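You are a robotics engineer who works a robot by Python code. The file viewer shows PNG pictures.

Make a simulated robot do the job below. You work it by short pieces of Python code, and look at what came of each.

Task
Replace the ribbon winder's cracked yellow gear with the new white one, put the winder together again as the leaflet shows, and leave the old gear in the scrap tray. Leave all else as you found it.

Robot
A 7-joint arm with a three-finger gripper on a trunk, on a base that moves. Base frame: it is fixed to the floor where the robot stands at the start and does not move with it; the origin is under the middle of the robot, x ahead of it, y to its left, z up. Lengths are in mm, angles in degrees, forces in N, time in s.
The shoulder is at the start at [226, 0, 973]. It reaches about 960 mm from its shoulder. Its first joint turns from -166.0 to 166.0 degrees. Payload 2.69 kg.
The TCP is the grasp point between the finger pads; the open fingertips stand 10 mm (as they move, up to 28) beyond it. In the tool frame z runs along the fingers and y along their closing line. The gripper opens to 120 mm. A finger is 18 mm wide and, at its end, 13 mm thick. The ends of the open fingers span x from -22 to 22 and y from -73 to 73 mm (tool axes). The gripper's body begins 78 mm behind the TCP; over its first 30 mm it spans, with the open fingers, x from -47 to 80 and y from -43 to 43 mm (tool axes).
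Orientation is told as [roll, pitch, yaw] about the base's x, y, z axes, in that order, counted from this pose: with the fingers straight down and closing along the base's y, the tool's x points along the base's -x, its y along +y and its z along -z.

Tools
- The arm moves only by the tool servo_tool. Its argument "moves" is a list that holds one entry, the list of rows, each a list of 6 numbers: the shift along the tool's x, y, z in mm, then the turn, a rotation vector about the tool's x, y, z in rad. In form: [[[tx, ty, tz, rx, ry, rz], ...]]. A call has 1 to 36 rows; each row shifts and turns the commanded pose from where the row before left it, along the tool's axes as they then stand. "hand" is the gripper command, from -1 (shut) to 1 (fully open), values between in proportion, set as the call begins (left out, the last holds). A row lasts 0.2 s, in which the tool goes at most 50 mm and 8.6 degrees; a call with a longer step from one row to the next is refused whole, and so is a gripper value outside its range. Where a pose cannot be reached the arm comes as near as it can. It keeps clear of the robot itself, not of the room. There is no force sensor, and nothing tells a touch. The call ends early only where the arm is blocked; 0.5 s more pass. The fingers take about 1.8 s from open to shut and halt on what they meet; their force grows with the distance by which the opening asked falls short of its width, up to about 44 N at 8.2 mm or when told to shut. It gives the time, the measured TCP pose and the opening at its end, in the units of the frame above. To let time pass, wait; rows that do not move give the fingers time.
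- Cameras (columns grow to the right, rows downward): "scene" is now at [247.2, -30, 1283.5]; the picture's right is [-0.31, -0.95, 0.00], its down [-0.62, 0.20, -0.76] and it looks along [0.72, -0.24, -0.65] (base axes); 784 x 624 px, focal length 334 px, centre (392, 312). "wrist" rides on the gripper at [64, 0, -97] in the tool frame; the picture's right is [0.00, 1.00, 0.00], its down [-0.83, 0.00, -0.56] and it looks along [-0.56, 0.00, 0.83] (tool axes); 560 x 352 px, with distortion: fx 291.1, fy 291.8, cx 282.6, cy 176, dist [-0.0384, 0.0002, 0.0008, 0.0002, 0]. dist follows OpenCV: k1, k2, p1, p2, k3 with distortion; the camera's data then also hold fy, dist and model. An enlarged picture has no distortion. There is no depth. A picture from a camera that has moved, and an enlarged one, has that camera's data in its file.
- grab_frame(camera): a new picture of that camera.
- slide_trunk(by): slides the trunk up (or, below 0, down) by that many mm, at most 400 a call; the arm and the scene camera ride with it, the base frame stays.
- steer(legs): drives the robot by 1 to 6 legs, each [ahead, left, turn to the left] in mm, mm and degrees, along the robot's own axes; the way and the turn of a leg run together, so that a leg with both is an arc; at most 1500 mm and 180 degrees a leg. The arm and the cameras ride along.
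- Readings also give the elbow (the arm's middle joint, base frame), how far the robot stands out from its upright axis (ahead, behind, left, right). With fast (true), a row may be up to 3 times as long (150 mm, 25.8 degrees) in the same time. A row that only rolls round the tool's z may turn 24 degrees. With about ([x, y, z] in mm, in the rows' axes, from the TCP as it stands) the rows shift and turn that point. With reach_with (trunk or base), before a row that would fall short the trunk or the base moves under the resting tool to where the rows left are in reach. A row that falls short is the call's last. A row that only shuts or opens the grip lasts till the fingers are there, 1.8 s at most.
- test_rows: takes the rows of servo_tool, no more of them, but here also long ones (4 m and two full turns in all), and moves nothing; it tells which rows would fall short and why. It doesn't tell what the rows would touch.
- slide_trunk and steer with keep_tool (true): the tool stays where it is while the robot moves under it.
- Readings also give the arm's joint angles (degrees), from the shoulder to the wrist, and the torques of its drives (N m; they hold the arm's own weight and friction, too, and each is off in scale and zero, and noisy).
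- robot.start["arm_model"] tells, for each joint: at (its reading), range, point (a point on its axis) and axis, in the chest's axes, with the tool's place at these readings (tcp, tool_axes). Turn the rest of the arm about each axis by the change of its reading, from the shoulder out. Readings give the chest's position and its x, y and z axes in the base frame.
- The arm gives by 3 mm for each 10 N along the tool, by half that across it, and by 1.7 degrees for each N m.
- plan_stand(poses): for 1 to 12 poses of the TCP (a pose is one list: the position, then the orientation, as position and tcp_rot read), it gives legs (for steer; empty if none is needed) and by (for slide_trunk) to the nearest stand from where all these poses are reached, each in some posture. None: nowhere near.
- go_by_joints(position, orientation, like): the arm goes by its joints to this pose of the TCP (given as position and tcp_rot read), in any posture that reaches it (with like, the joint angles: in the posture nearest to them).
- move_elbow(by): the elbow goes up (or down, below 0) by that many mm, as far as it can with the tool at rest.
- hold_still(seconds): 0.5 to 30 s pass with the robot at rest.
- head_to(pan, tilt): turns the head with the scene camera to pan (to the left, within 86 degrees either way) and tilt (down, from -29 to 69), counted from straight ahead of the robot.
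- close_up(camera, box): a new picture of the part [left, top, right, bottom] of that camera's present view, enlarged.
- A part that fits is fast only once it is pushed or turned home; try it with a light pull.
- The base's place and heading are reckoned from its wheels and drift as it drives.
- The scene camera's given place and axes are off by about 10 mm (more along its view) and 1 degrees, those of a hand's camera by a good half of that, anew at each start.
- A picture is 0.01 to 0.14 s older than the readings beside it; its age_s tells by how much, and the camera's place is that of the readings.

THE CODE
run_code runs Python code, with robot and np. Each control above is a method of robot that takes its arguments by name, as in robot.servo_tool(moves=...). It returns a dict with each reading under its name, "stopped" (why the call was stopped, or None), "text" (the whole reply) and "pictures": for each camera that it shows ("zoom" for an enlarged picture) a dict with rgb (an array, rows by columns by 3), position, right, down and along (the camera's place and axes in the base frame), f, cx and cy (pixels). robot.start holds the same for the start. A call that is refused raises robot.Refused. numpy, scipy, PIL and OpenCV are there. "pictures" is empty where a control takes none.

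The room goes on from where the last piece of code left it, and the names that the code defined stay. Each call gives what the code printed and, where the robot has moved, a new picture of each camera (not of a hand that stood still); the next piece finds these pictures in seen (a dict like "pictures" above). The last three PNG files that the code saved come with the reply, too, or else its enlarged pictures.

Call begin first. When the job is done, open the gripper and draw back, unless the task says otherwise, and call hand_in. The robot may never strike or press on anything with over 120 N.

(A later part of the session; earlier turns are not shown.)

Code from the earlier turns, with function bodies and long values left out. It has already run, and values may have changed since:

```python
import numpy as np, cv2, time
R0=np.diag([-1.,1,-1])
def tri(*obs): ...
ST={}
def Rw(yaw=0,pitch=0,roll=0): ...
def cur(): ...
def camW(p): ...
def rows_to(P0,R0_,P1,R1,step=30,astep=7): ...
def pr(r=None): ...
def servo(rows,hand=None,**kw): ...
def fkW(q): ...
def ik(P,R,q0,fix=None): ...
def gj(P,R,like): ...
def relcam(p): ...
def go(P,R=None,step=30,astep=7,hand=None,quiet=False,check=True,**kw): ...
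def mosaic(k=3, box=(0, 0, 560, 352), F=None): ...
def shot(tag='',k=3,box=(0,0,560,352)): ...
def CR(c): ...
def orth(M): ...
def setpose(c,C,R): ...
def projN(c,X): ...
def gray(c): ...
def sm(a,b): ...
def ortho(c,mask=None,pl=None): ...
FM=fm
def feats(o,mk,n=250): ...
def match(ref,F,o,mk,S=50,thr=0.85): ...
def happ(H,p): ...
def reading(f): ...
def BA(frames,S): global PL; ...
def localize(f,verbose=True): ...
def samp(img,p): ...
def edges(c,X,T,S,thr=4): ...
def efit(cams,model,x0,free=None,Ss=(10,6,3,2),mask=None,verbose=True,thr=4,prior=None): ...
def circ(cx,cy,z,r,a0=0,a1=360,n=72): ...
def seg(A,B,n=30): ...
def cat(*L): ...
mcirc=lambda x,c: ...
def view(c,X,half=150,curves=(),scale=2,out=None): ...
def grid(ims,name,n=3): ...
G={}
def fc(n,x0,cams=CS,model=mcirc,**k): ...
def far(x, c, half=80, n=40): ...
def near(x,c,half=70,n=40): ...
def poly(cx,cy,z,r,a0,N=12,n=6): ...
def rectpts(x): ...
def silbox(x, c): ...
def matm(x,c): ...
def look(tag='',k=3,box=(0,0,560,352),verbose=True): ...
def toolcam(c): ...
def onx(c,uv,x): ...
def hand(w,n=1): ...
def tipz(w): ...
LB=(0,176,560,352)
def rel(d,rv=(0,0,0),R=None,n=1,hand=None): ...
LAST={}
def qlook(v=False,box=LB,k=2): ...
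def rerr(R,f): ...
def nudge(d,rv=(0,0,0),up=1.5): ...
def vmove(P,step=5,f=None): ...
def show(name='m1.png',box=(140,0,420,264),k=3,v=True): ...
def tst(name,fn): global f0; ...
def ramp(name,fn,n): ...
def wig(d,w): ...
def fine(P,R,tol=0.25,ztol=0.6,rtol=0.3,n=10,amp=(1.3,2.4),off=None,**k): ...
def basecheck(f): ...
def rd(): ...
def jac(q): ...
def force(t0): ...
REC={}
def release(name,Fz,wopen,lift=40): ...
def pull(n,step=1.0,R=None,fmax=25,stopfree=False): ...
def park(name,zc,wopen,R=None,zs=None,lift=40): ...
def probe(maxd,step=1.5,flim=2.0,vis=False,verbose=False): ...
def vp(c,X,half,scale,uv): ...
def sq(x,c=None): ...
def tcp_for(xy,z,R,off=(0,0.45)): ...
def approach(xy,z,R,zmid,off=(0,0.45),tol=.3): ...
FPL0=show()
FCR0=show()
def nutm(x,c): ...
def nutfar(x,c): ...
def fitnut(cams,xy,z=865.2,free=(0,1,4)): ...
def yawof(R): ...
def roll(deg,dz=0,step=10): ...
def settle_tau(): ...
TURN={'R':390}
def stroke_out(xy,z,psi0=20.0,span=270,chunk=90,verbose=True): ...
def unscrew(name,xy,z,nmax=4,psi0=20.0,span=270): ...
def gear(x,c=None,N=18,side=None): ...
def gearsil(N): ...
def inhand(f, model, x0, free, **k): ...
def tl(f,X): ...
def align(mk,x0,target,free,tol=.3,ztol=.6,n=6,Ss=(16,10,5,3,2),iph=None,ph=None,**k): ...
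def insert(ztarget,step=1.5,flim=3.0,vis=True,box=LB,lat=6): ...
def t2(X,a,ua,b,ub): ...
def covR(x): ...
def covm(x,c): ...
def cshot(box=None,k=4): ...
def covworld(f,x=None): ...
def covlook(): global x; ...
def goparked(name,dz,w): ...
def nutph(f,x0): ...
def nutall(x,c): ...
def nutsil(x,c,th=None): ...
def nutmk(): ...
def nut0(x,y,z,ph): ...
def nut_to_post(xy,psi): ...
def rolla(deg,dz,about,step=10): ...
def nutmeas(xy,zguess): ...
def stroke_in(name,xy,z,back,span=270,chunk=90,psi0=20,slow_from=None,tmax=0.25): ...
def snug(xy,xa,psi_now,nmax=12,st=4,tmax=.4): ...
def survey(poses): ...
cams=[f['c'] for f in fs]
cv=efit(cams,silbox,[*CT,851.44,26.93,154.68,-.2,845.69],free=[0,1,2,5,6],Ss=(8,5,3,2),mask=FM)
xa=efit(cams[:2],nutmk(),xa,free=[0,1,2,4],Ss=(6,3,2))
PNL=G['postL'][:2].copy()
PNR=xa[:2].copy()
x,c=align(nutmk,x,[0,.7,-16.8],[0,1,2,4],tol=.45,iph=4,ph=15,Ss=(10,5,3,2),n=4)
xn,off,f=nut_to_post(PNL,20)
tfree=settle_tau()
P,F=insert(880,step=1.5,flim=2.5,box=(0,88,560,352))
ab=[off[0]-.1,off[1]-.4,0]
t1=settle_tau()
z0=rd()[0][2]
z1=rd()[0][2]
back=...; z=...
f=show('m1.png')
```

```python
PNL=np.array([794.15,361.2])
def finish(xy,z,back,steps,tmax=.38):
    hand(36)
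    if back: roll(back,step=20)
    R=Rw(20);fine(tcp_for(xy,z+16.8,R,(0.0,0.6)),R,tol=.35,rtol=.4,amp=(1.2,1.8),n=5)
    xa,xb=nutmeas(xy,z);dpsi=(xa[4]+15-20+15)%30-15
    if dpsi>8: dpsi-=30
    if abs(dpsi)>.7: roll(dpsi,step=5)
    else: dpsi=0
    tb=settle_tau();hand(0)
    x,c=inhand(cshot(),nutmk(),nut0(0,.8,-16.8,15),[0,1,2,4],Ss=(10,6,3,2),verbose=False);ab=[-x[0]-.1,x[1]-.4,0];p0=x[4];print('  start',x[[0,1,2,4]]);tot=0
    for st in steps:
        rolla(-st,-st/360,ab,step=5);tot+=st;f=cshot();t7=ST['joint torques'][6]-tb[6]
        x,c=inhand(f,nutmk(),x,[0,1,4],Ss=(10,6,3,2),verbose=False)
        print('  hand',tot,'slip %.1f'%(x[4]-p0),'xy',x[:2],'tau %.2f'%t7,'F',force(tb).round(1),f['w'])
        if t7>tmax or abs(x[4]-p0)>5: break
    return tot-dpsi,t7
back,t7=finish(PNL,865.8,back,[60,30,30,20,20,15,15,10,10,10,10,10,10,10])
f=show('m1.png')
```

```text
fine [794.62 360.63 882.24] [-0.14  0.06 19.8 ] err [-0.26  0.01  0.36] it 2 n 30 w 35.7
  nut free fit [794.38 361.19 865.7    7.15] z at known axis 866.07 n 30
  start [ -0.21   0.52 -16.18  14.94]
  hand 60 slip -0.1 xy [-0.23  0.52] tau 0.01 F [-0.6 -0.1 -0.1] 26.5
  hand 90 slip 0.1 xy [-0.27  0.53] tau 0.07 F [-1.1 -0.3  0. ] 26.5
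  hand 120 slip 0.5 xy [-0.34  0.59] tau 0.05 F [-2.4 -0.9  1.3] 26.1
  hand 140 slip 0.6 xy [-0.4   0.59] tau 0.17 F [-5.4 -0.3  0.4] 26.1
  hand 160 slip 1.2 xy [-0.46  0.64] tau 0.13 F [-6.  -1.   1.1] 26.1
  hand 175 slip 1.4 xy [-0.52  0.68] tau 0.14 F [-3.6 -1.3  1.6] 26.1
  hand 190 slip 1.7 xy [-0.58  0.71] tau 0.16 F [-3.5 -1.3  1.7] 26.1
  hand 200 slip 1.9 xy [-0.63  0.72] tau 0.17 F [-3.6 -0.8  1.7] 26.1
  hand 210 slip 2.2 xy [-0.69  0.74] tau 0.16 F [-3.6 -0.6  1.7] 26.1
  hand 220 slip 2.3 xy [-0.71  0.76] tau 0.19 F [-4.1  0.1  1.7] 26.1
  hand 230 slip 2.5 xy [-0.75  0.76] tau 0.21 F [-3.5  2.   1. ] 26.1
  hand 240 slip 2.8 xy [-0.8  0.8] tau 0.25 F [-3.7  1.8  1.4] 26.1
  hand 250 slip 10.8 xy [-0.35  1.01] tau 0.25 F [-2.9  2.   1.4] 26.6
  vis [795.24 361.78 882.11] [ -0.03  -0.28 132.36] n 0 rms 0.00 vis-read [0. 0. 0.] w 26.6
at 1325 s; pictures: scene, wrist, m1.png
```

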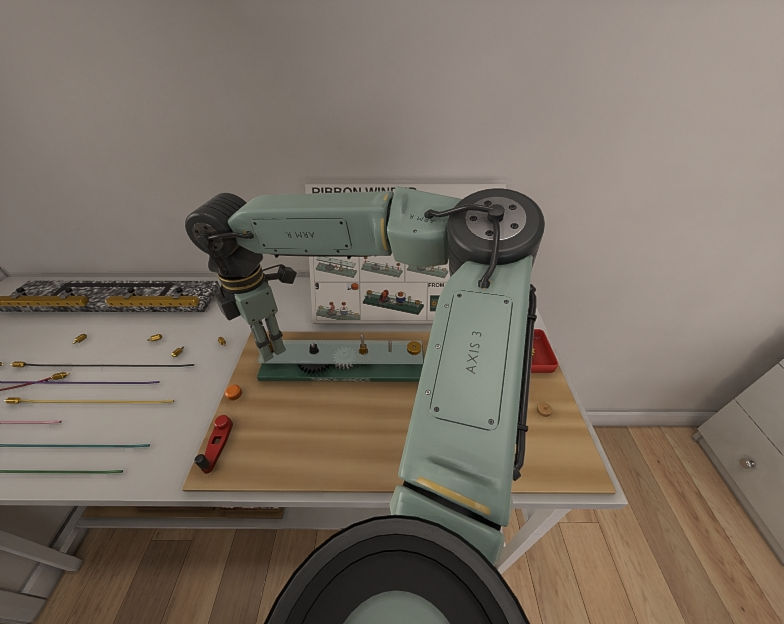

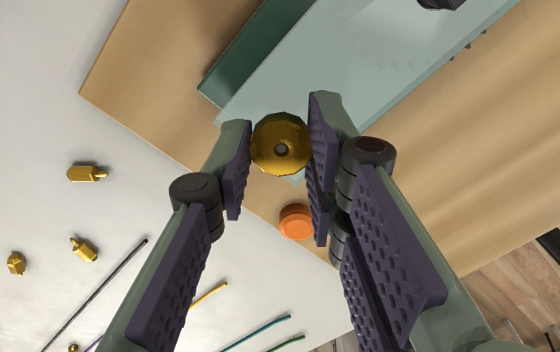

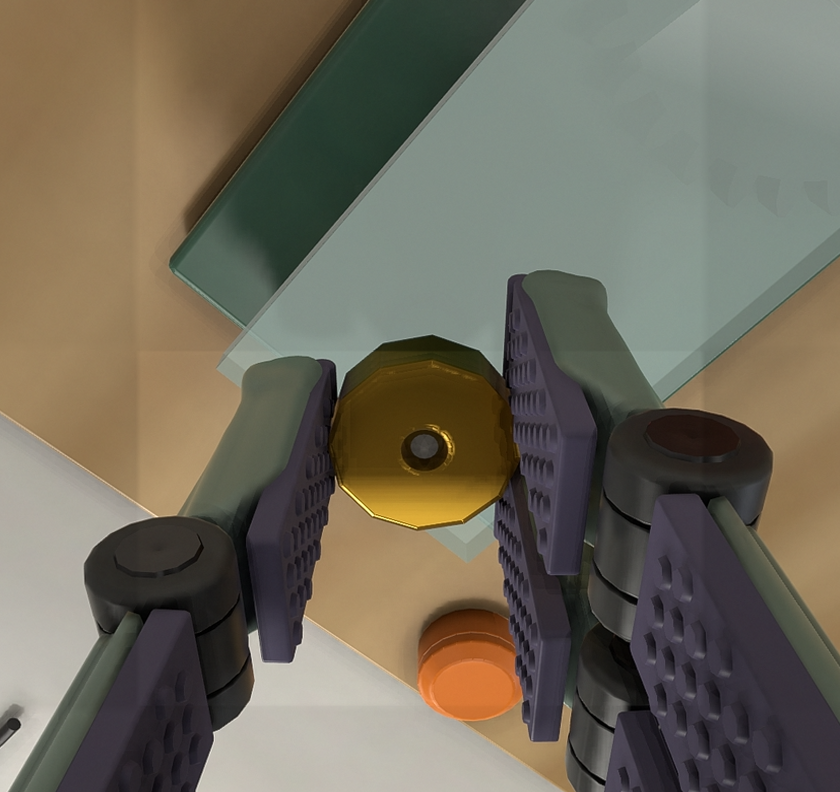

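```python
back,t7=finish(PNL,865.3,back,[4,4,4,4],tmax=.45)
roll(0.7,step=2);hand(36);xa,xb=nutmeas(PNL,865.3);rel([0,0,50],n=6)
fs=survey([([795,345,925],Rw(0)),([740,300,925],Rw(0)),([800,270,915],Rw(0)),([800,185,925],Rw(0)),([740,165,930],Rw(0)),([795,105,925],Rw(0))])
cams=[f['c'] for f in fs]
cv=efit(cams,silbox,cv,free=[0,1,2,5,6],Ss=(8,5,3,2),mask=FM)
xL=efit(cams[:3],nutmk(),xa,free=[0,1,2,4],Ss=(6,3,2),mask=FM)
xR=efit(cams[3:],nutmk(),nut0(*PNR,865.3,13.5),free=[0,1,2,4],Ss=(10,6,3,2),mask=FM)
PNL=xL[:2].copy();PNR=xR[:2].copy()
u=(PNL-PNR)/np.linalg.norm(PNL-PNR);print(np.linalg.norm(PNL-PNR),np.degrees(np.arctan2(-u[0],u[1])))
PR=PNR+u*45.93;PS=PNR+u*96.75;PC=PNR+u*191.65;print(PR,PS,PC)
grid([view(cams[1],[*PC,863],75,[circ(*PC,873.5,1.3)],scale=3.5),view(cams[2],[*PC,863],75,[circ(*PC,873.5,1.3)],scale=3.5),view(cams[3],[*PR,872],75,[circ(*PR,879.5,1.3)],scale=3.5),view(cams[3],[*PS,872],110,[circ(*PS,894.7,1.3)],scale=525/220),view(cams[4],[*PS,876],110,[circ(*PS,894.7,1.3)],scale=525/220),view(cams[4],[*PR,872],75,[circ(*PR,879.5,1.3)],scale=3.5)],'v.png',3)
```

```text
fine [794.32 360.98 882.61] [ 0.3   0.05 20.19] err [ 0.03 -0.35 -0.51] it 0 n 29 w 35.5
  nut free fit [794.44 361.   865.45   8.12] z at known axis 865.75 n 29
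  start [ -0.11   0.52 -16.65  14.94]
  hand 4 slip 3.2 xy [0.69 0.47] tau 0.17 F [-2.2 -1.7 -0.7] 26.4
  hand 8 slip 6.2 xy [1.26 0.27] tau 0.17 F [-3.8 -1.2  0.1] 26.4
  nut free fit [794.54 361.05 865.25   6.61] z at known axis 865.76 n 30
   fit [794.2  223.57 851.28  26.93 154.68  -0.44 845.46] inl 532/534 of 960 rms 0.16
   fit [794.59 361.1  865.06  13.95   6.6    8.62   0.     3.29   0.  ] inl 182/189 of 252 rms 0.29
   fit [792.61  84.69 864.9   13.95  13.4    8.62   0.     3.29   0.  ] inl 212/217 of 252 rms 0.31
276.4199702068404 -0.4098258126411167
[792.94 130.62] [793.3  181.44] [793.98 276.34]
at 1347 s; pictures: scene, wrist, v.png
```

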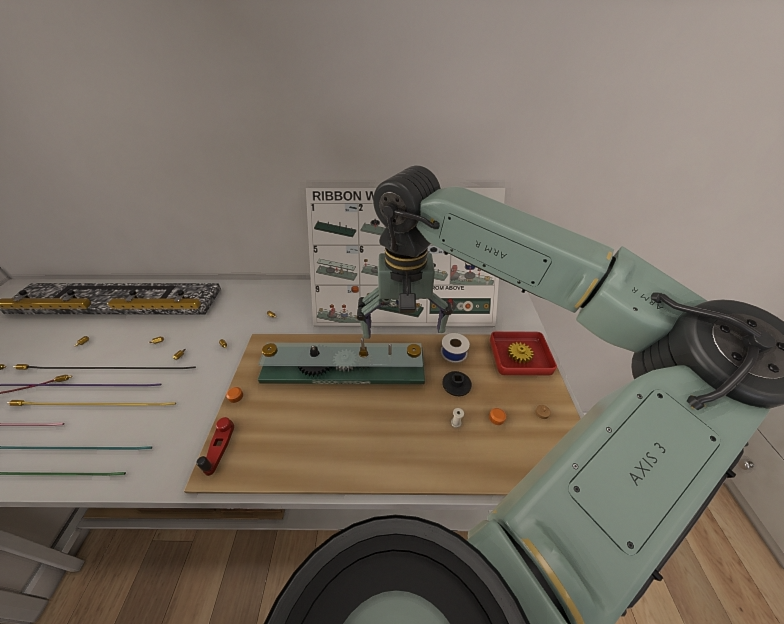

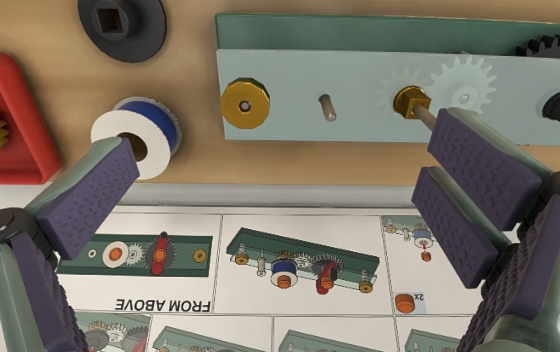

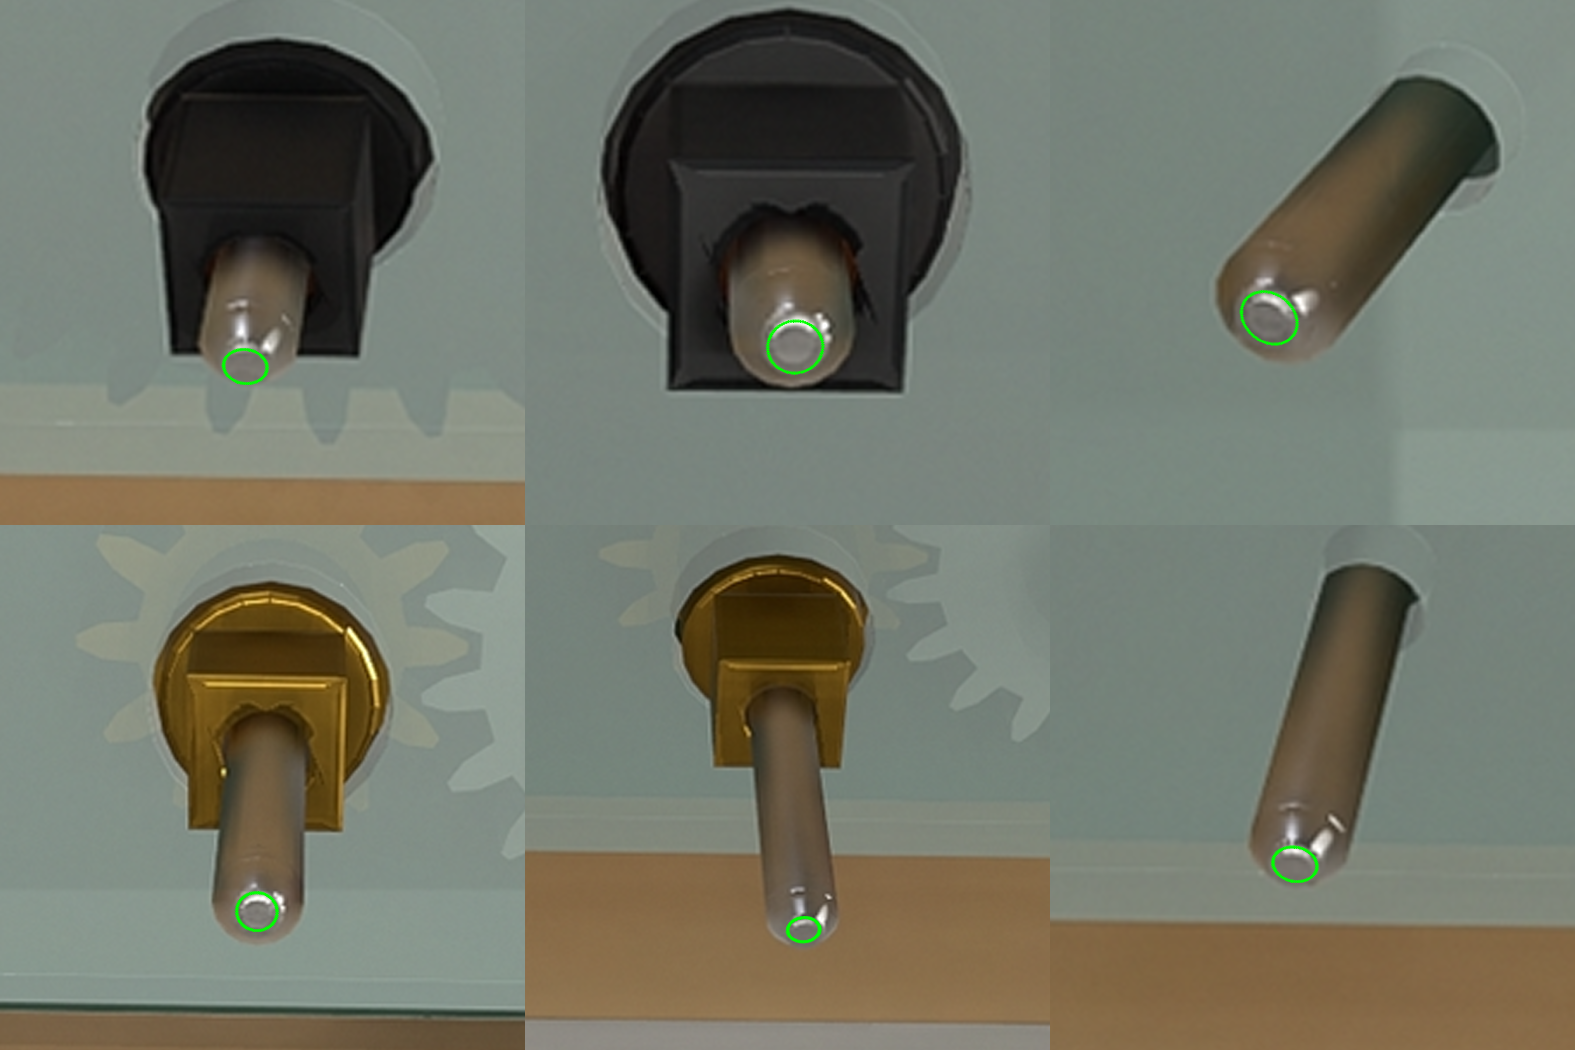

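```python
def sqsil(x,c):
    t=rectpts([x[0],x[1],x[2],x[3],x[3],x[4]]);L=[]
    for k in range(4):
        A,B=t[k].copy(),t[(k+1)%4].copy();nn=(A+B)/2-np.array(x[:3])
        if (c['position']-A)@nn<=0: L.append(cat(seg(A*.97+B*.03,A*.78+B*.22,8),seg(A*.22+B*.78,A*.03+B*.97,8)) if k==2 else seg(A*.9+B*.1,A*.1+B*.9,16))
        else: L.append(seg(A*.9+B*.1,A*.1+B*.9,16))
    return cat(*L)
fc('sqC2',[*PC,863.5,6,-.4],cams=cams[1:3],model=sqsil,Ss=(4,3,2),free=[0,1,4],thr=2);fc('sqS2',[*PS,863.5,6,-.4],cams=cams[3:5],model=sqsil,Ss=(4,3,2),free=[0,1,4])
def platm(x,c):
    return cat(sq([x[0],x[1],x[2],6.67,x[3]]),circ(x[0],x[1],x[2],11.3,-60,60,20),circ(x[0],x[1],x[2]-19.35,27.63,130,230,40),circ(x[0],x[1],x[2]-15.1,27.69,-25,25,16))
xp0,c=inhand(FPL0,platm,[0,.6,-14.9,0],range(4),Ss=(6,3,2),thr=2);a=view(c,xp0[:3],260,[platm(xp0,c)],scale=1.1)
xp1,c=inhand(REC['platter']['f'],platm,[0,3,-14.9,0],range(4),Ss=(16,10,6,3,2),thr=2);b=view(c,xp1[:3],260,[platm(xp1,c)],scale=1.1)
goparked('platter',22,40)
P,_=rd();x0=xp1+[0,0,-(P[2]-843.2),0]
x,c=align(lambda:platm,x0,[0,.6,-37],range(4),tol=.6,ztol=3,iph=3,ph=0,thr=2)
rel([0,0,x[2]+15.2],n=4);x[2]=-15.2
x,c=align(lambda:platm,x,[0,.6,-15.2],range(4),tol=.4,iph=3,ph=0,Ss=(10,5,3,2),thr=2);print(rd()[0])
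grid([a,b,view(c,x[:3],325,[platm(x,c)],scale=.88)],'v.png')
```

```text
sqC2   fit [794.93 276.2  863.5    6.     0.12] inl 91/95 of 128 rms 0.36
sqS2   fit [793.69 181.5  863.5    6.    -1.17] inl 59/68 of 128 rms 0.47
   fit [  0.11   0.52 -14.74  -2.2 ] inl 76/87 of 124 rms 0.44
   fit [  0.05   3.18 -14.75   2.68] inl 84/93 of 124 rms 0.40
t 1349.7 W [751.91  -2.33 864.2 ] rpy [-0.2 -0.1 -0.3] w 40.2 q [  79.7   96.3  -82.1  122.3  -80.6   93.3 -136.2]
   fit [  0.46   3.3  -36.91   2.33] inl 70/93 of 124 rms 0.40
  aligned [ -0.09   0.5  -35.87  -0.42] it 3
   fit [ -0.06   0.64 -16.    -6.07] inl 78/96 of 124 rms 0.47
  aligned [ -0.17   0.68 -15.    -0.08] it 2
[753.31   0.73 842.66]
at 1359 s; pictures: scene, wrist, v.png
```

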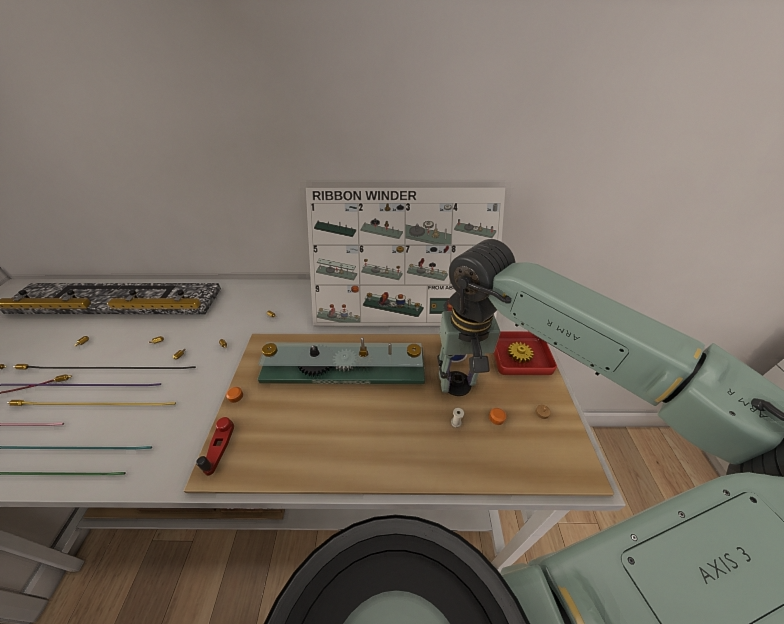

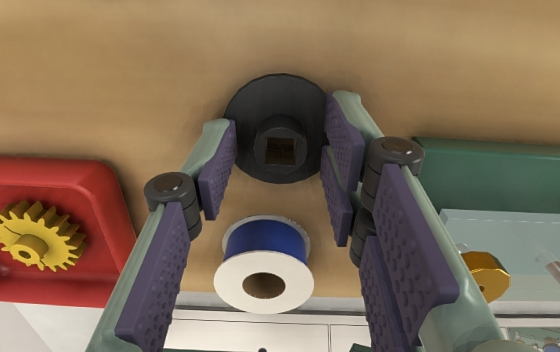

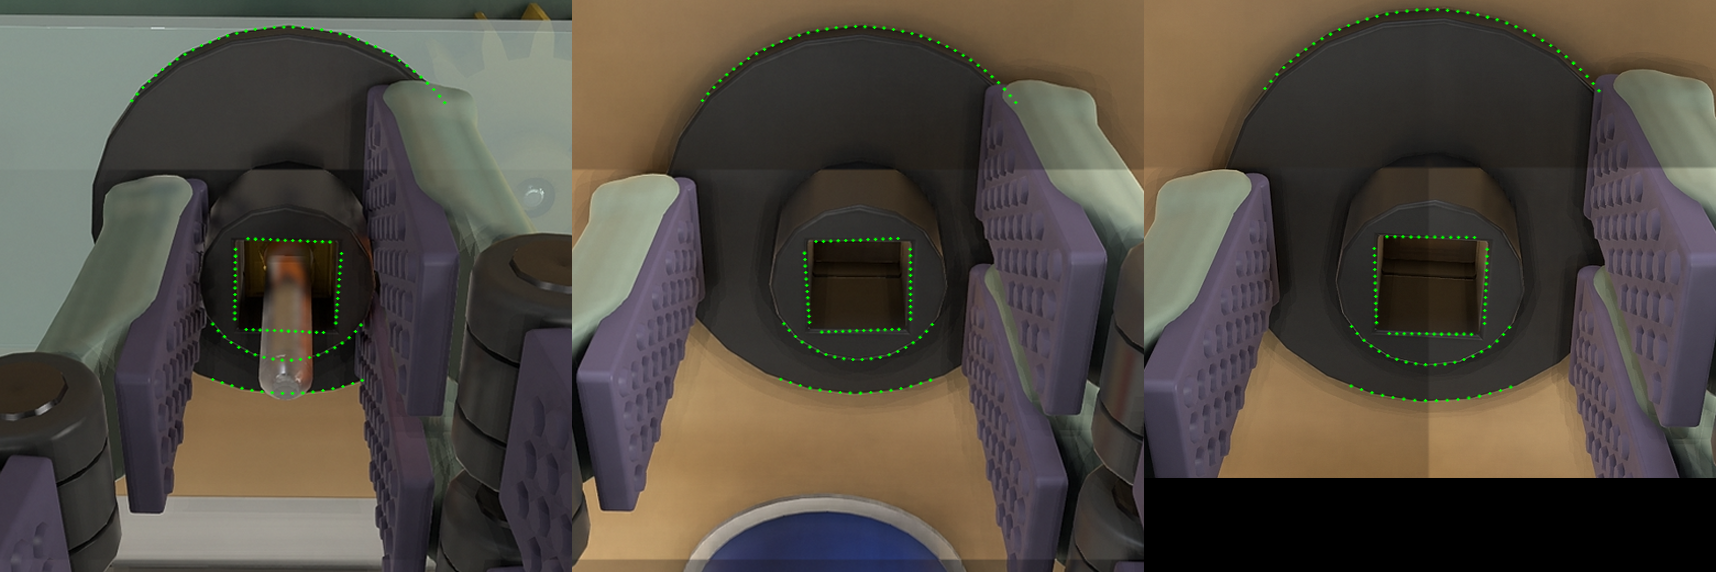

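```python
def polyarc(cx,cy,z,r,a0,N,ks,n=5):
    X,T=poly(cx,cy,z,r,a0,N,n);idx=np.concatenate([np.arange(n)+(k%N)*n for k in ks]);return X[idx],T[idx]
def platm(x,c):
    return cat(polyarc(x[0],x[1],x[2]-19.35,27.8,x[3],24,range(9,16)),polyarc(x[0],x[1],x[2]-15.1,27.85,x[3],24,range(-1,1),8),polyarc(x[0],x[1],x[2],11.45,x[3],16,range(-2,2)),polyarc(x[0],x[1],x[2],11.45,x[3],16,range(6,10)))
xp0,c=inhand(FPL0,platm,[0,.6,-14.9,0],range(4),Ss=(5,3,2),thr=2);a=view(c,xp0[:3],260,[platm(xp0,c)],scale=1.1)
print(yawof(cur()[1]),yawof(REC['platter']['R']))
x[3]=-(yawof(cur()[1])-yawof(REC['platter']['R']))
x,c=align(lambda:platm,x,[0,.6,-15.0],range(4),tol=.4,iph=3,ph=0,Ss=(8,5,3,2),thr=2);b=view(c,x[:3],325,[platm(x,c)],scale=.88)
r=hand(15);pr(r);rel([0,0,8],n=3);rel([0,0,100],n=10)
go([*PS,950],Rw(-.4),step=25);f=show('m1.png')
xpl,c=inhand(f,platm,x,range(4),Ss=(6,3,2),thr=2)
grid([a,b,view(c,xpl[:3],260,[platm(xpl,c)],scale=1.1)],'v.png')
```

```text
fit [  0.04   0.52 -14.57  -0.07] inl 61/68 of 91 rms 0.28
2.6998254669861903 -0.11001368226608939
   fit [ -0.22   0.68 -14.91  -2.91] inl 81/85 of 91 rms 0.28
  aligned [ -0.3    0.68 -14.94  -0.18] it 1
t 1361.4 W [752.86   0.19 843.2 ] rpy [-0.2  0.  -0.5] w 22.4 q [  79.5   94.9  -84.7  123.   -83.2   91.7 -135.8]
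t 1366.8 W [793.1 183.  951.2] rpy [-0.1 -0.2 -0.4] w 22.4 q [  52.1  108.3  -77.5  112.7  -68.5   93.9 -116.2]
  vis [793.98 181.2  950.47] [-0.06 -0.15 -0.29] n 150 rms 0.04 vis-read [ 0.34 -0.62 -0.02] w 22.4
   fit [ -0.23   0.5  -14.99   0.13] inl 73/74 of 91 rms 0.27
at 1367 s; pictures: scene, wrist, m1.png, v.png
```

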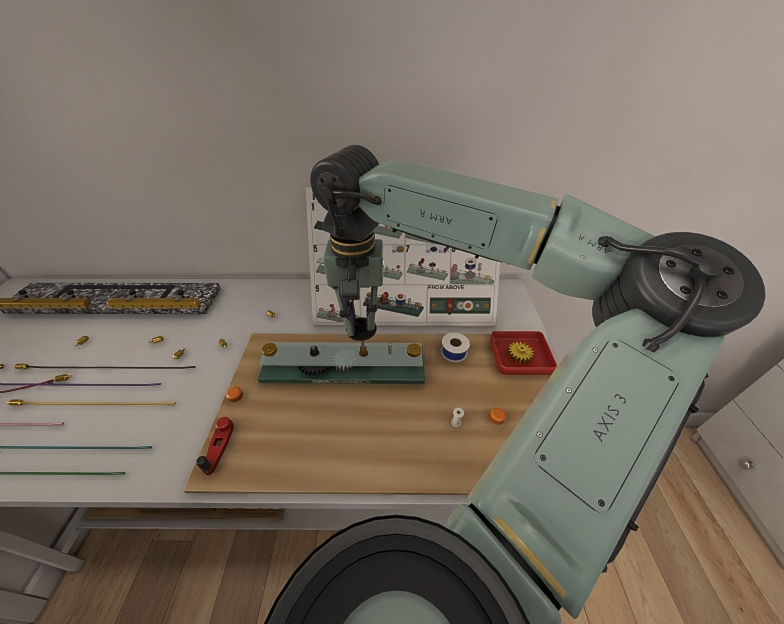

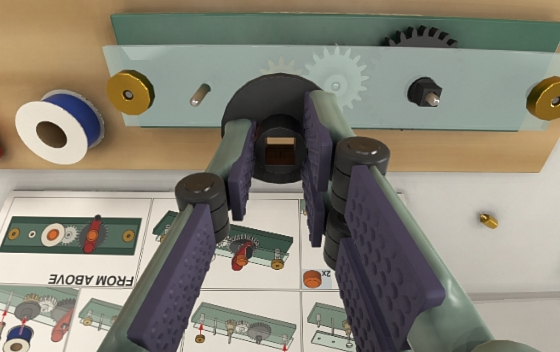

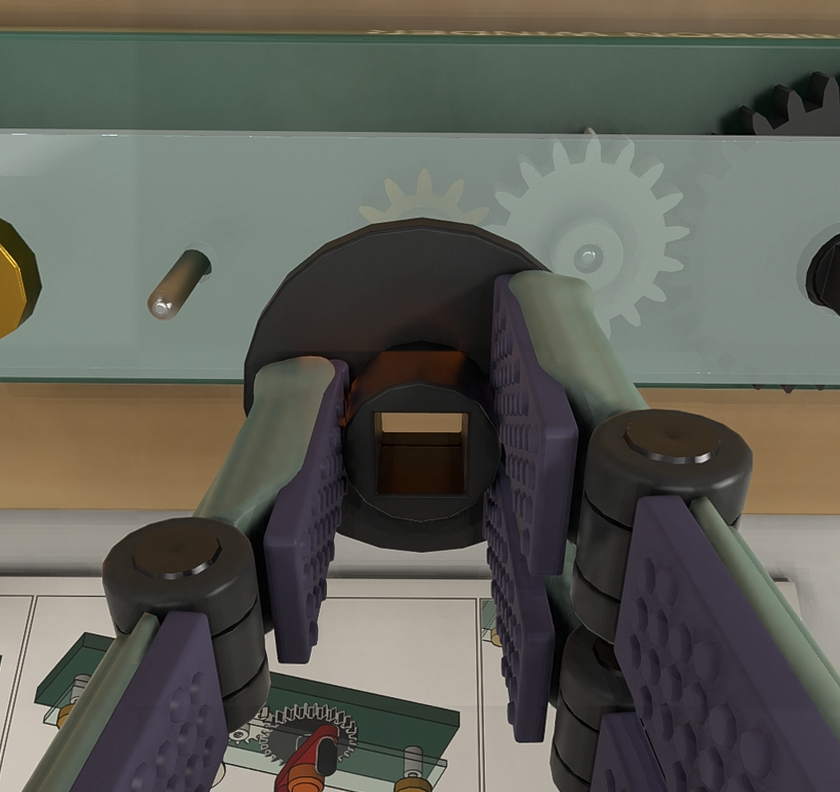

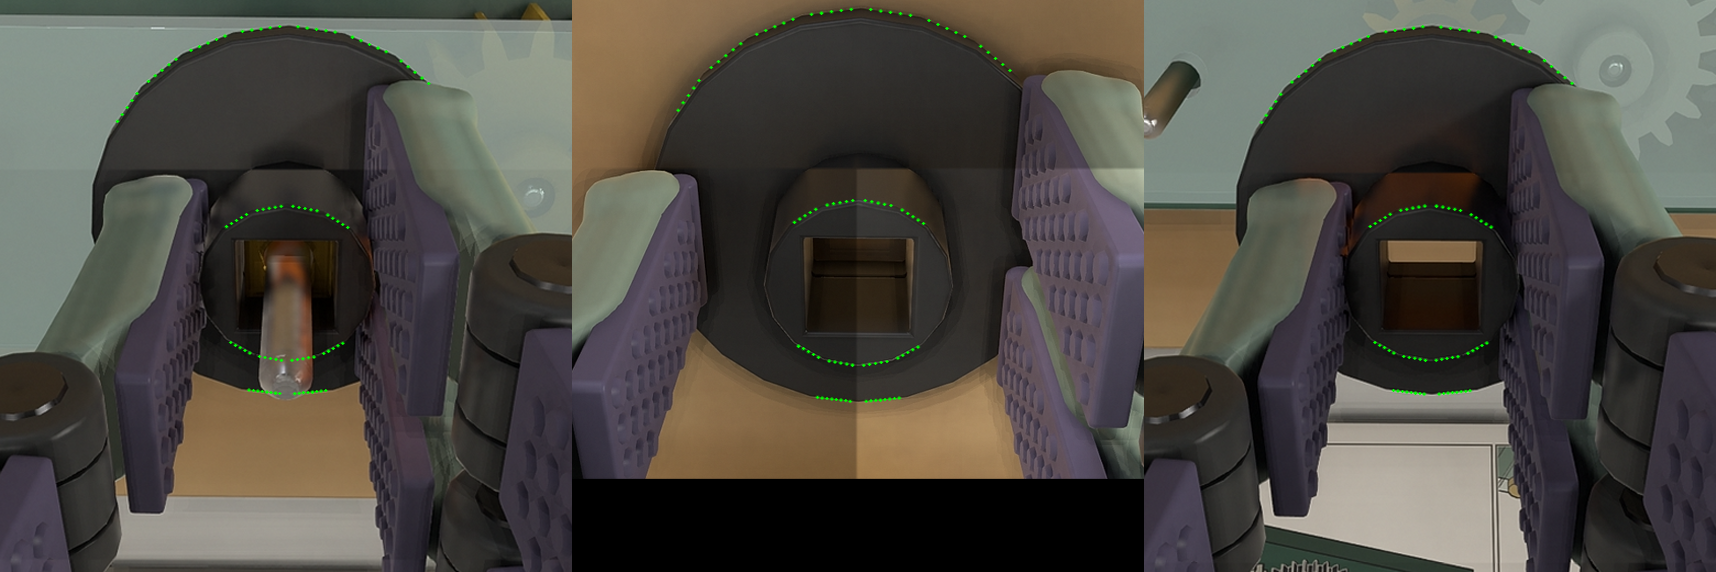

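```python
def place(xy,off,R,stages,zend,flim=3.0,box=LB,tol=.22):
    qlook(box=box)
    for i,zb in enumerate(stages):
        f=LAST['f'];d=np.array([*xy,zb])-(f['Pv']+f['Rv']@off);rel(d,R=f['Rv'],n=int(max(1,np.ceil(np.linalg.norm(d)/6))))
        f=fine([*xy,zb],R,tol=tol if i==len(stages)-1 else .6,ztol=1.0,off=off,box=box)
    P,F=insert(zend-(f['Rv']@off)[2]-3,step=1.5,flim=flim,box=box)
    f=LAST['f'];print('part bottom',f['Pv']+f['Rv']@off);return f,F
off=R0@np.array([xpl[0],xpl[1],xpl[2]-19.35])
f,F=place(PS+[.1,0],off,Rw(-.5),[900,868],853.3)
f=show('m1.png')
```

```text
fine [794.   181.2  934.73] [-0.06 -0.14 -0.28] err [-0.45 -0.22 -0.39] it 0 n 117 w 22.4
  fine [793.72 180.77 901.82] [-0.06 -0.15 -0.28] err [-0.17  0.2   0.53] it 1 n 79 w 22.4
   cmd 900.3 z 900.31 dxy [ 0.1  -0.03] F [-0.2  0.   0.4]
   cmd 898.8 z 899.25 dxy [ 0.13 -0.  ] F [-0.2 -0.   0.3]
   cmd 897.3 z 897.73 dxy [ 0.15 -0.05] F [0.3 0.  0.4]
   cmd 895.8 z 895.65 dxy [ 0.12 -0.01] F [-0.1  0.2 -0.1]
   cmd 894.3 z 894.59 dxy [0.12 0.  ] F [ 0.   0.3 -0.1]
   cmd 892.8 z 893.08 dxy [ 0.08 -0.  ] F [ 0.3 -0.1 -0.2]
   cmd 891.3 z 891.74 dxy [ 0.08 -0.04] F [ 0.4  0.1 -0.1]
   cmd 889.8 z 890.17 dxy [ 0.03 -0.06] F [ 0.6 -0.1  0.1]
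   cmd 888.3 z 888.74 dxy [-0.   -0.13] F [ 0.8 -0.2  0.2]
   cmd 886.8 z 887.88 dxy [ 0.  -0.2] F [ 0.5 -0.2  3.1]
part bottom [793.58 181.05 853.54]
  vis [793.78 180.63 887.87] [-0.05 -0.18 -0.3 ] n 57 rms 0.06 vis-read [-0.13  0.02 -0.77] w 22.4
at 1383 s; pictures: scene, wrist, m1.png
```

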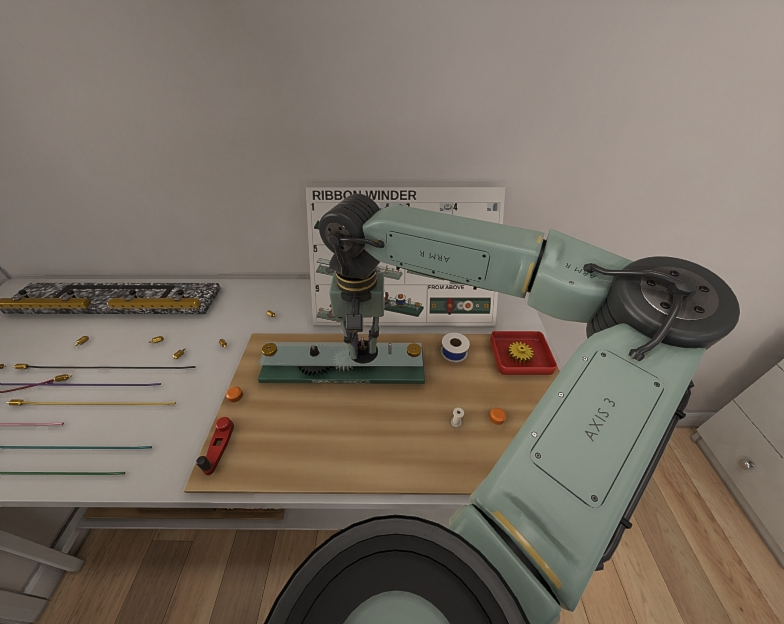

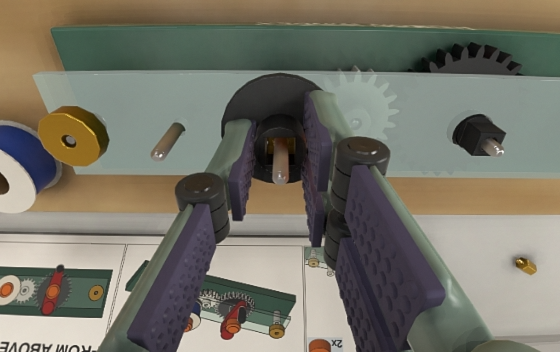

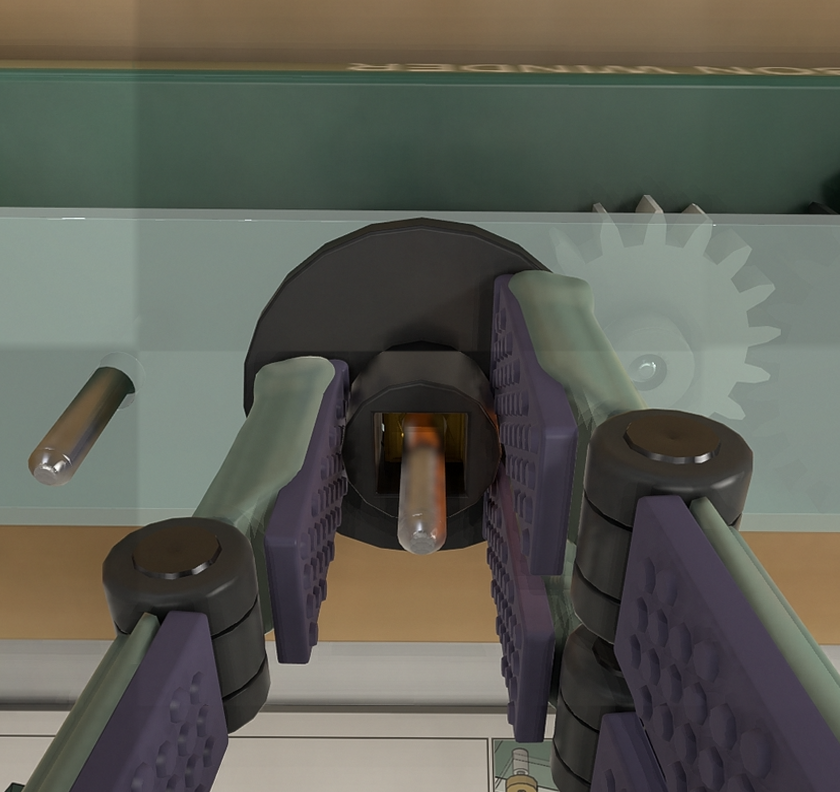

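```python
rel([0,0,.8]);hand(26);hand(38);rel([0,0,58],n=8)
def rot2(x,p): 
    a=np.radians(x[3]);return x[0]+p*np.cos(a),x[1]+p*np.sin(a)
def crankm(x,c):
    k=rot2(x,x[4]);w=rot2(x,x[7])
    return cat(sq([x[0],x[1],x[2],6.78,x[3]]),circ(*k,x[2]+x[5],x[6],-110,110,40),circ(*w,x[2]+x[8],x[9],-80,80,36))
p=tl(FCR0,G['crankHole'][:3]);print(p)
xk,c=inhand(FCR0,crankm,[*p,-.15,-42,24.3,8,30,5.5,11],[4,6,7,9],Ss=(14,8,4,2),thr=2);a=view(c,(840,380),350,[crankm(xk,c)],scale=.8)
xk,c=inhand(FCR0,crankm,xk,range(4),Ss=(4,3,2),thr=2)
xk1,c=inhand(REC['crank']['f'],crankm,xk,range(4),Ss=(14,8,4,2),thr=2);b=view(c,(840,380),350,[crankm(xk1,c)],scale=.8)
CBX=[(175,0,385,240),4]
goparked('crank',20,40)
P,_=rd();x0=xk1.copy();x0[2]-=P[2]-837.1
x,c=align(lambda:crankm,x0,[xk[0],.3,-38],range(4),tol=.6,ztol=3,iph=3,ph=0,thr=2)
rel([0,0,x[2]+19.3],n=4);x[2]=-19.3
x,c=align(lambda:crankm,x,[xk[0],.3,-19.3],range(4),tol=.4,iph=3,ph=0,Ss=(10,5,3,2),thr=2);print(rd()[0],yawof(cur()[1]))
grid([a,b,view(c,(420,500),467,[crankm(x,c)],scale=.6)[:560,:560]],'v.png')
```

```text
[  0.14   0.26 -18.8 ]
   fit [  0.14   0.26 -18.8   -0.15 -41.43  24.3    7.32  32.35   5.5   11.23] inl 62/80 of 124 rms 0.37
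   fit [  0.17   0.35 -18.81  -0.33 -41.43  24.3    7.32  32.35   5.5   11.23] inl 75/90 of 124 rms 0.32
   fit [ -0.72   0.36 -19.24  -0.35 -41.43  24.3    7.32  32.35   5.5   11.23] inl 71/82 of 124 rms 0.34
t 1390.7 W [631.42 412.97 856.9 ] rpy [0.5 0.2 0.8] w 39.8 q [ 16.4 104.2 -86.6 124.9 -76.4  84.1 -72.4]
   fit [  0.16   0.81 -39.37  -0.9  -41.43  24.3    7.32  32.35   5.5   11.23] inl 73/78 of 124 rms 0.42
  aligned [  0.14   0.81 -39.41   0.09 -41.43  24.3    7.32  32.35   5.5   11.23] it 1
   fit [  0.37   1.04 -19.02   0.09 -41.43  24.3    7.32  32.35   5.5   11.23] inl 68/95 of 124 rms 0.41
  aligned [  0.38   0.61 -18.94   0.17 -41.43  24.3    7.32  32.35   5.5   11.23] it 2
[632.19 412.77 837.73] -0.3003490670909389
at 1397 s; pictures: scene, wrist, v.png
```

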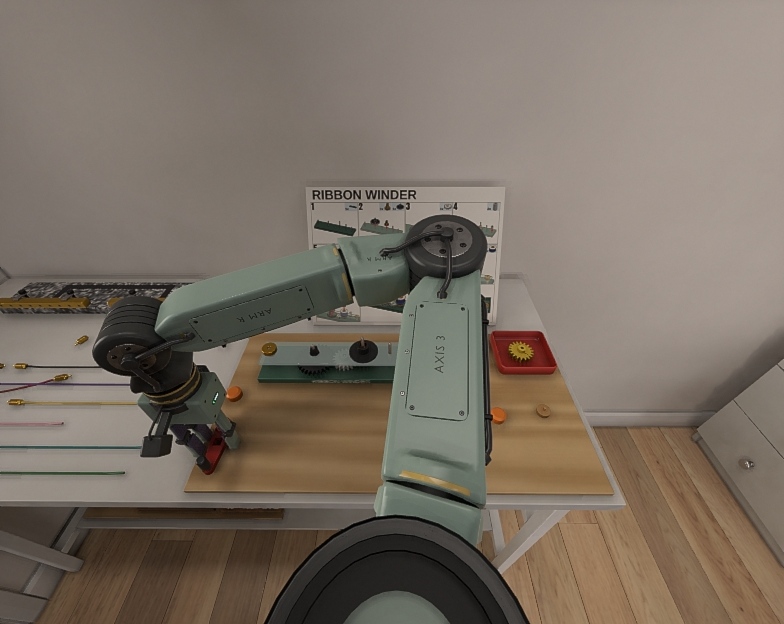

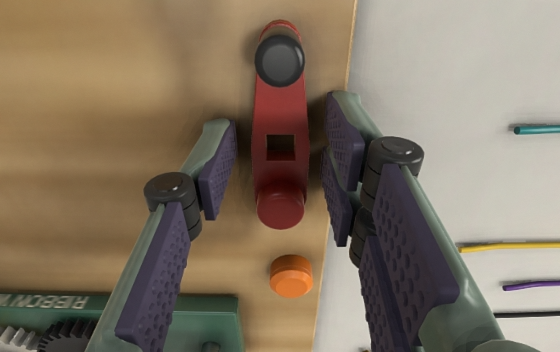

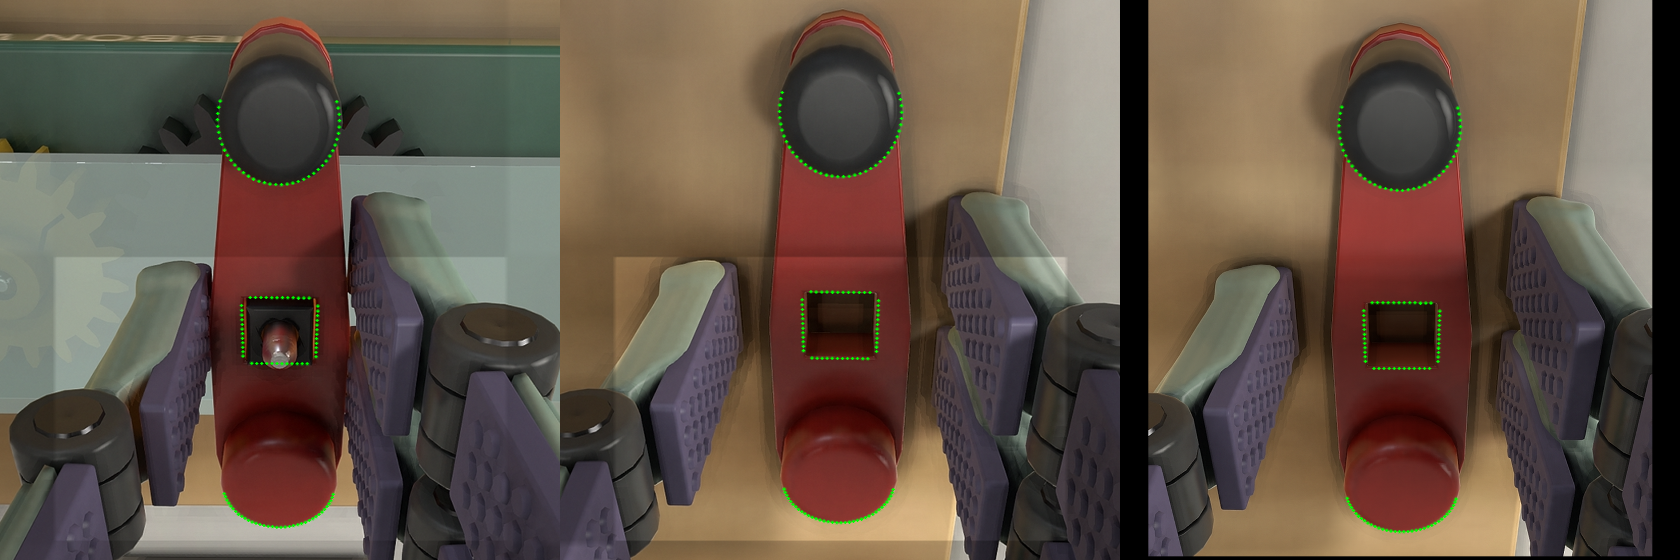

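```python
t0=settle_tau();r=hand(17);pr(r);print(force(t0));rel([0,0,8],n=3);rel([0,0,96],n=10)
go([*PC,940],Rw(-.4),step=25);f=show('m1.png')
xcr,c=inhand(f,crankm,x,range(4),Ss=(8,5,3,2),thr=2)
off=R0@np.array([xcr[0],xcr[1],xcr[2]-10.1])
f,F=place(PC+[.1,0],off,Rw(-.4-xcr[3]),[880,868],853.4)
f=show('m2.png');x,c=inhand(f,crankm,xcr,range(4),Ss=(5,3,2),thr=2);print('crank top',f['Pv']+f['Rv']@R0@x[:3])
```

```text
t 1398.3 W [631.48 413.1  837.2 ] rpy [ 0.1  0.  -0.3] w 25.9 q [ 15.5 103.2 -89.4 125.1 -78.8  82.8 -70.7]
[-0.05  0.4  -0.31]
t 1404.0 W [795.3  277.02 938.3 ] rpy [ 0.  -0.2 -0.8] w 25.9 q [  36.6  103.   -77.1  108.6  -73.6   97.7 -104.5]
  vis [795.61 276.7  938.88] [-0.08 -0.23 -0.78] n 91 rms 0.05 vis-read [ 0.47 -0.77 -0.09] w 25.9
   fit [  0.52   0.12 -19.09   0.33 -41.43  24.3    7.32  32.35   5.5   11.23] inl 73/81 of 124 rms 0.45
  fine [793.43 276.26 910.07] [-0.07 -0.22 -0.76] err [ 0.02  0.   -0.87] it 0 n 73 w 25.9
  fine [793.42 276.21 897.09] [-0.08 -0.23 -0.77] err [0.03 0.05 0.11] it 3 n 67 w 25.9
   cmd 895.6 z 895.87 dxy [0.02 0.03] F [ 0.3  0.4 -0.1]
   cmd 894.1 z 894.28 dxy [0.08 0.03] F [ 0.1  0.1 -0.1]
   cmd 892.6 z 893.13 dxy [0.07 0.06] F [-0.  -0.  -0.1]
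   cmd 891.1 z 890.84 dxy [0.04 0.06] F [ 0.1  0.4 -0. ]
   cmd 889.6 z 889.74 dxy [-0.88  0.06] F [ 0.1  0.2 -0. ]
   cmd 888.1 z 888.10 dxy [-0.42  0.  ] F [0.  0.  0.2]
   cmd 886.6 z 886.88 dxy [-0.39  0.05] F [ 0.2  0.4 -0.3]
   cmd 885.1 z 885.27 dxy [-0.33  0.03] F [0.3 0.  0.1]
   cmd 883.6 z 883.84 dxy [-0.19  0.09] F [ 0.2 -0.1  0.2]
   cmd 882.1 z 882.54 dxy [-0.14  0.09] F [0.3 0.4 1.1]
   cmd 880.6 z 882.52 dxy [-0.19  0.1 ] F [0.4 0.2 5. ]
part bottom [793.89 276.38 853.33]
  vis [793.3  276.33 882.5 ] [-0.05 -0.24 -0.78] n 61 rms 0.03 vis-read [-0.13 -0.59  0.52] w 25.9
   fit [  0.38   0.15 -18.87   0.17 -41.43  24.3    7.32  32.35   5.5   11.23] inl 79/93 of 124 rms 0.33
crank top [793.76 276.45 863.63]
at 1424 s; pictures: scene, wrist, m1.png, m2.png
```

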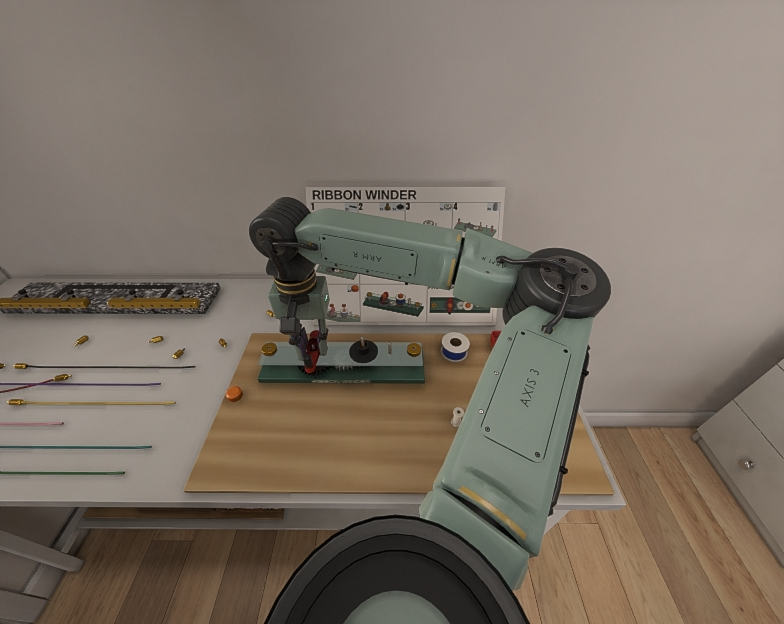

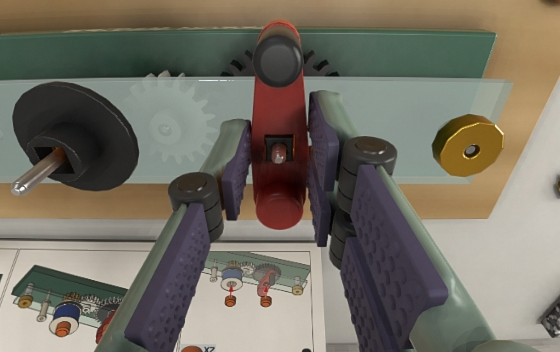

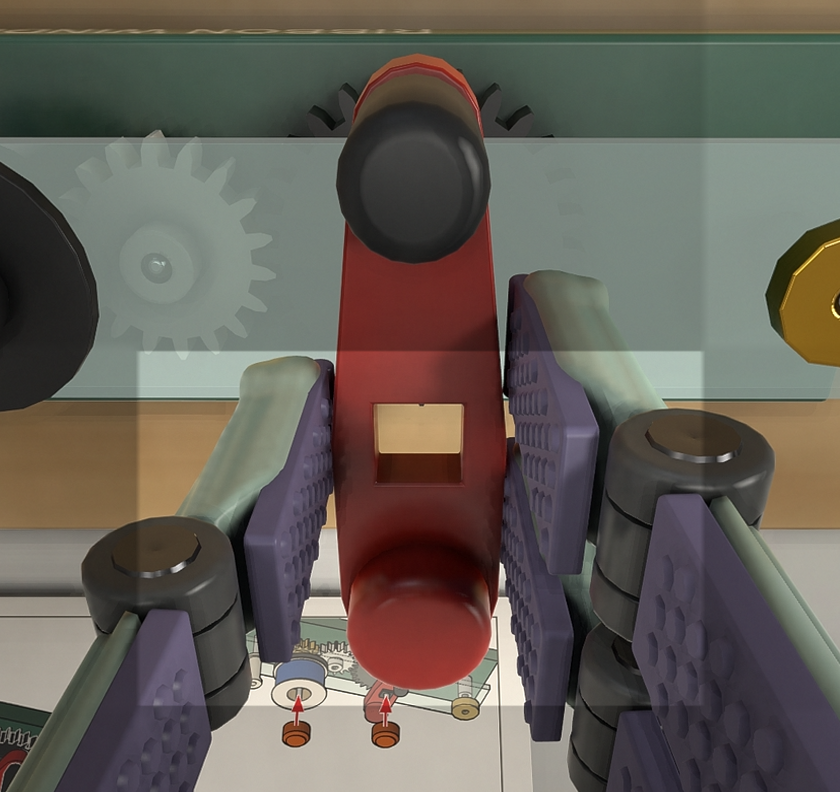

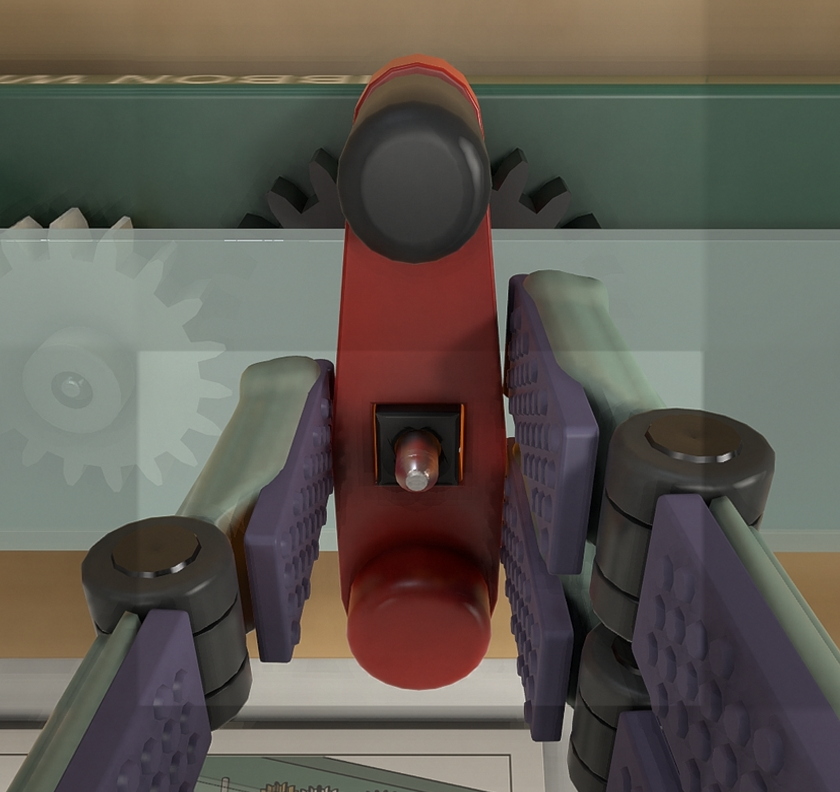

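```python
rel([0,0,1.8]);tb=settle_tau();ab=[-x[0]-.1,x[1]-.4,0]
def pv(f): return view(f['c'],[793.5,195,850],230,scale=1.2)
ims=[pv(f)]
rolla(15,0,ab,step=2.5);g=look();print(force(tb),ST['joint torques'][6]-tb[6]);ims.append(pv(g))
rolla(-17,0,ab,step=2.5);rolla(2,0,ab,step=2);g=look();print(force(tb),ST['joint torques'][6]-tb[6]);ims.append(pv(g))
grid(ims,'v.png')
```

```text
vis [792.97 276.18 882.5 ] [-0.02 -0.13 14.25] n 43 rms 0.03 vis-read [-0.57 -0.01  0.98] w 25.9
[-0.32  0.52 -0.85] 0.03
  vis [793.62 276.32 882.5 ] [-0.02 -0.02 -0.53] n 62 rms 0.03 vis-read [-0.65  0.17  0.24] w 25.9
[ 0.34  0.19 -0.54] 0.0
at 1429 s; pictures: scene, wrist, v.png
```

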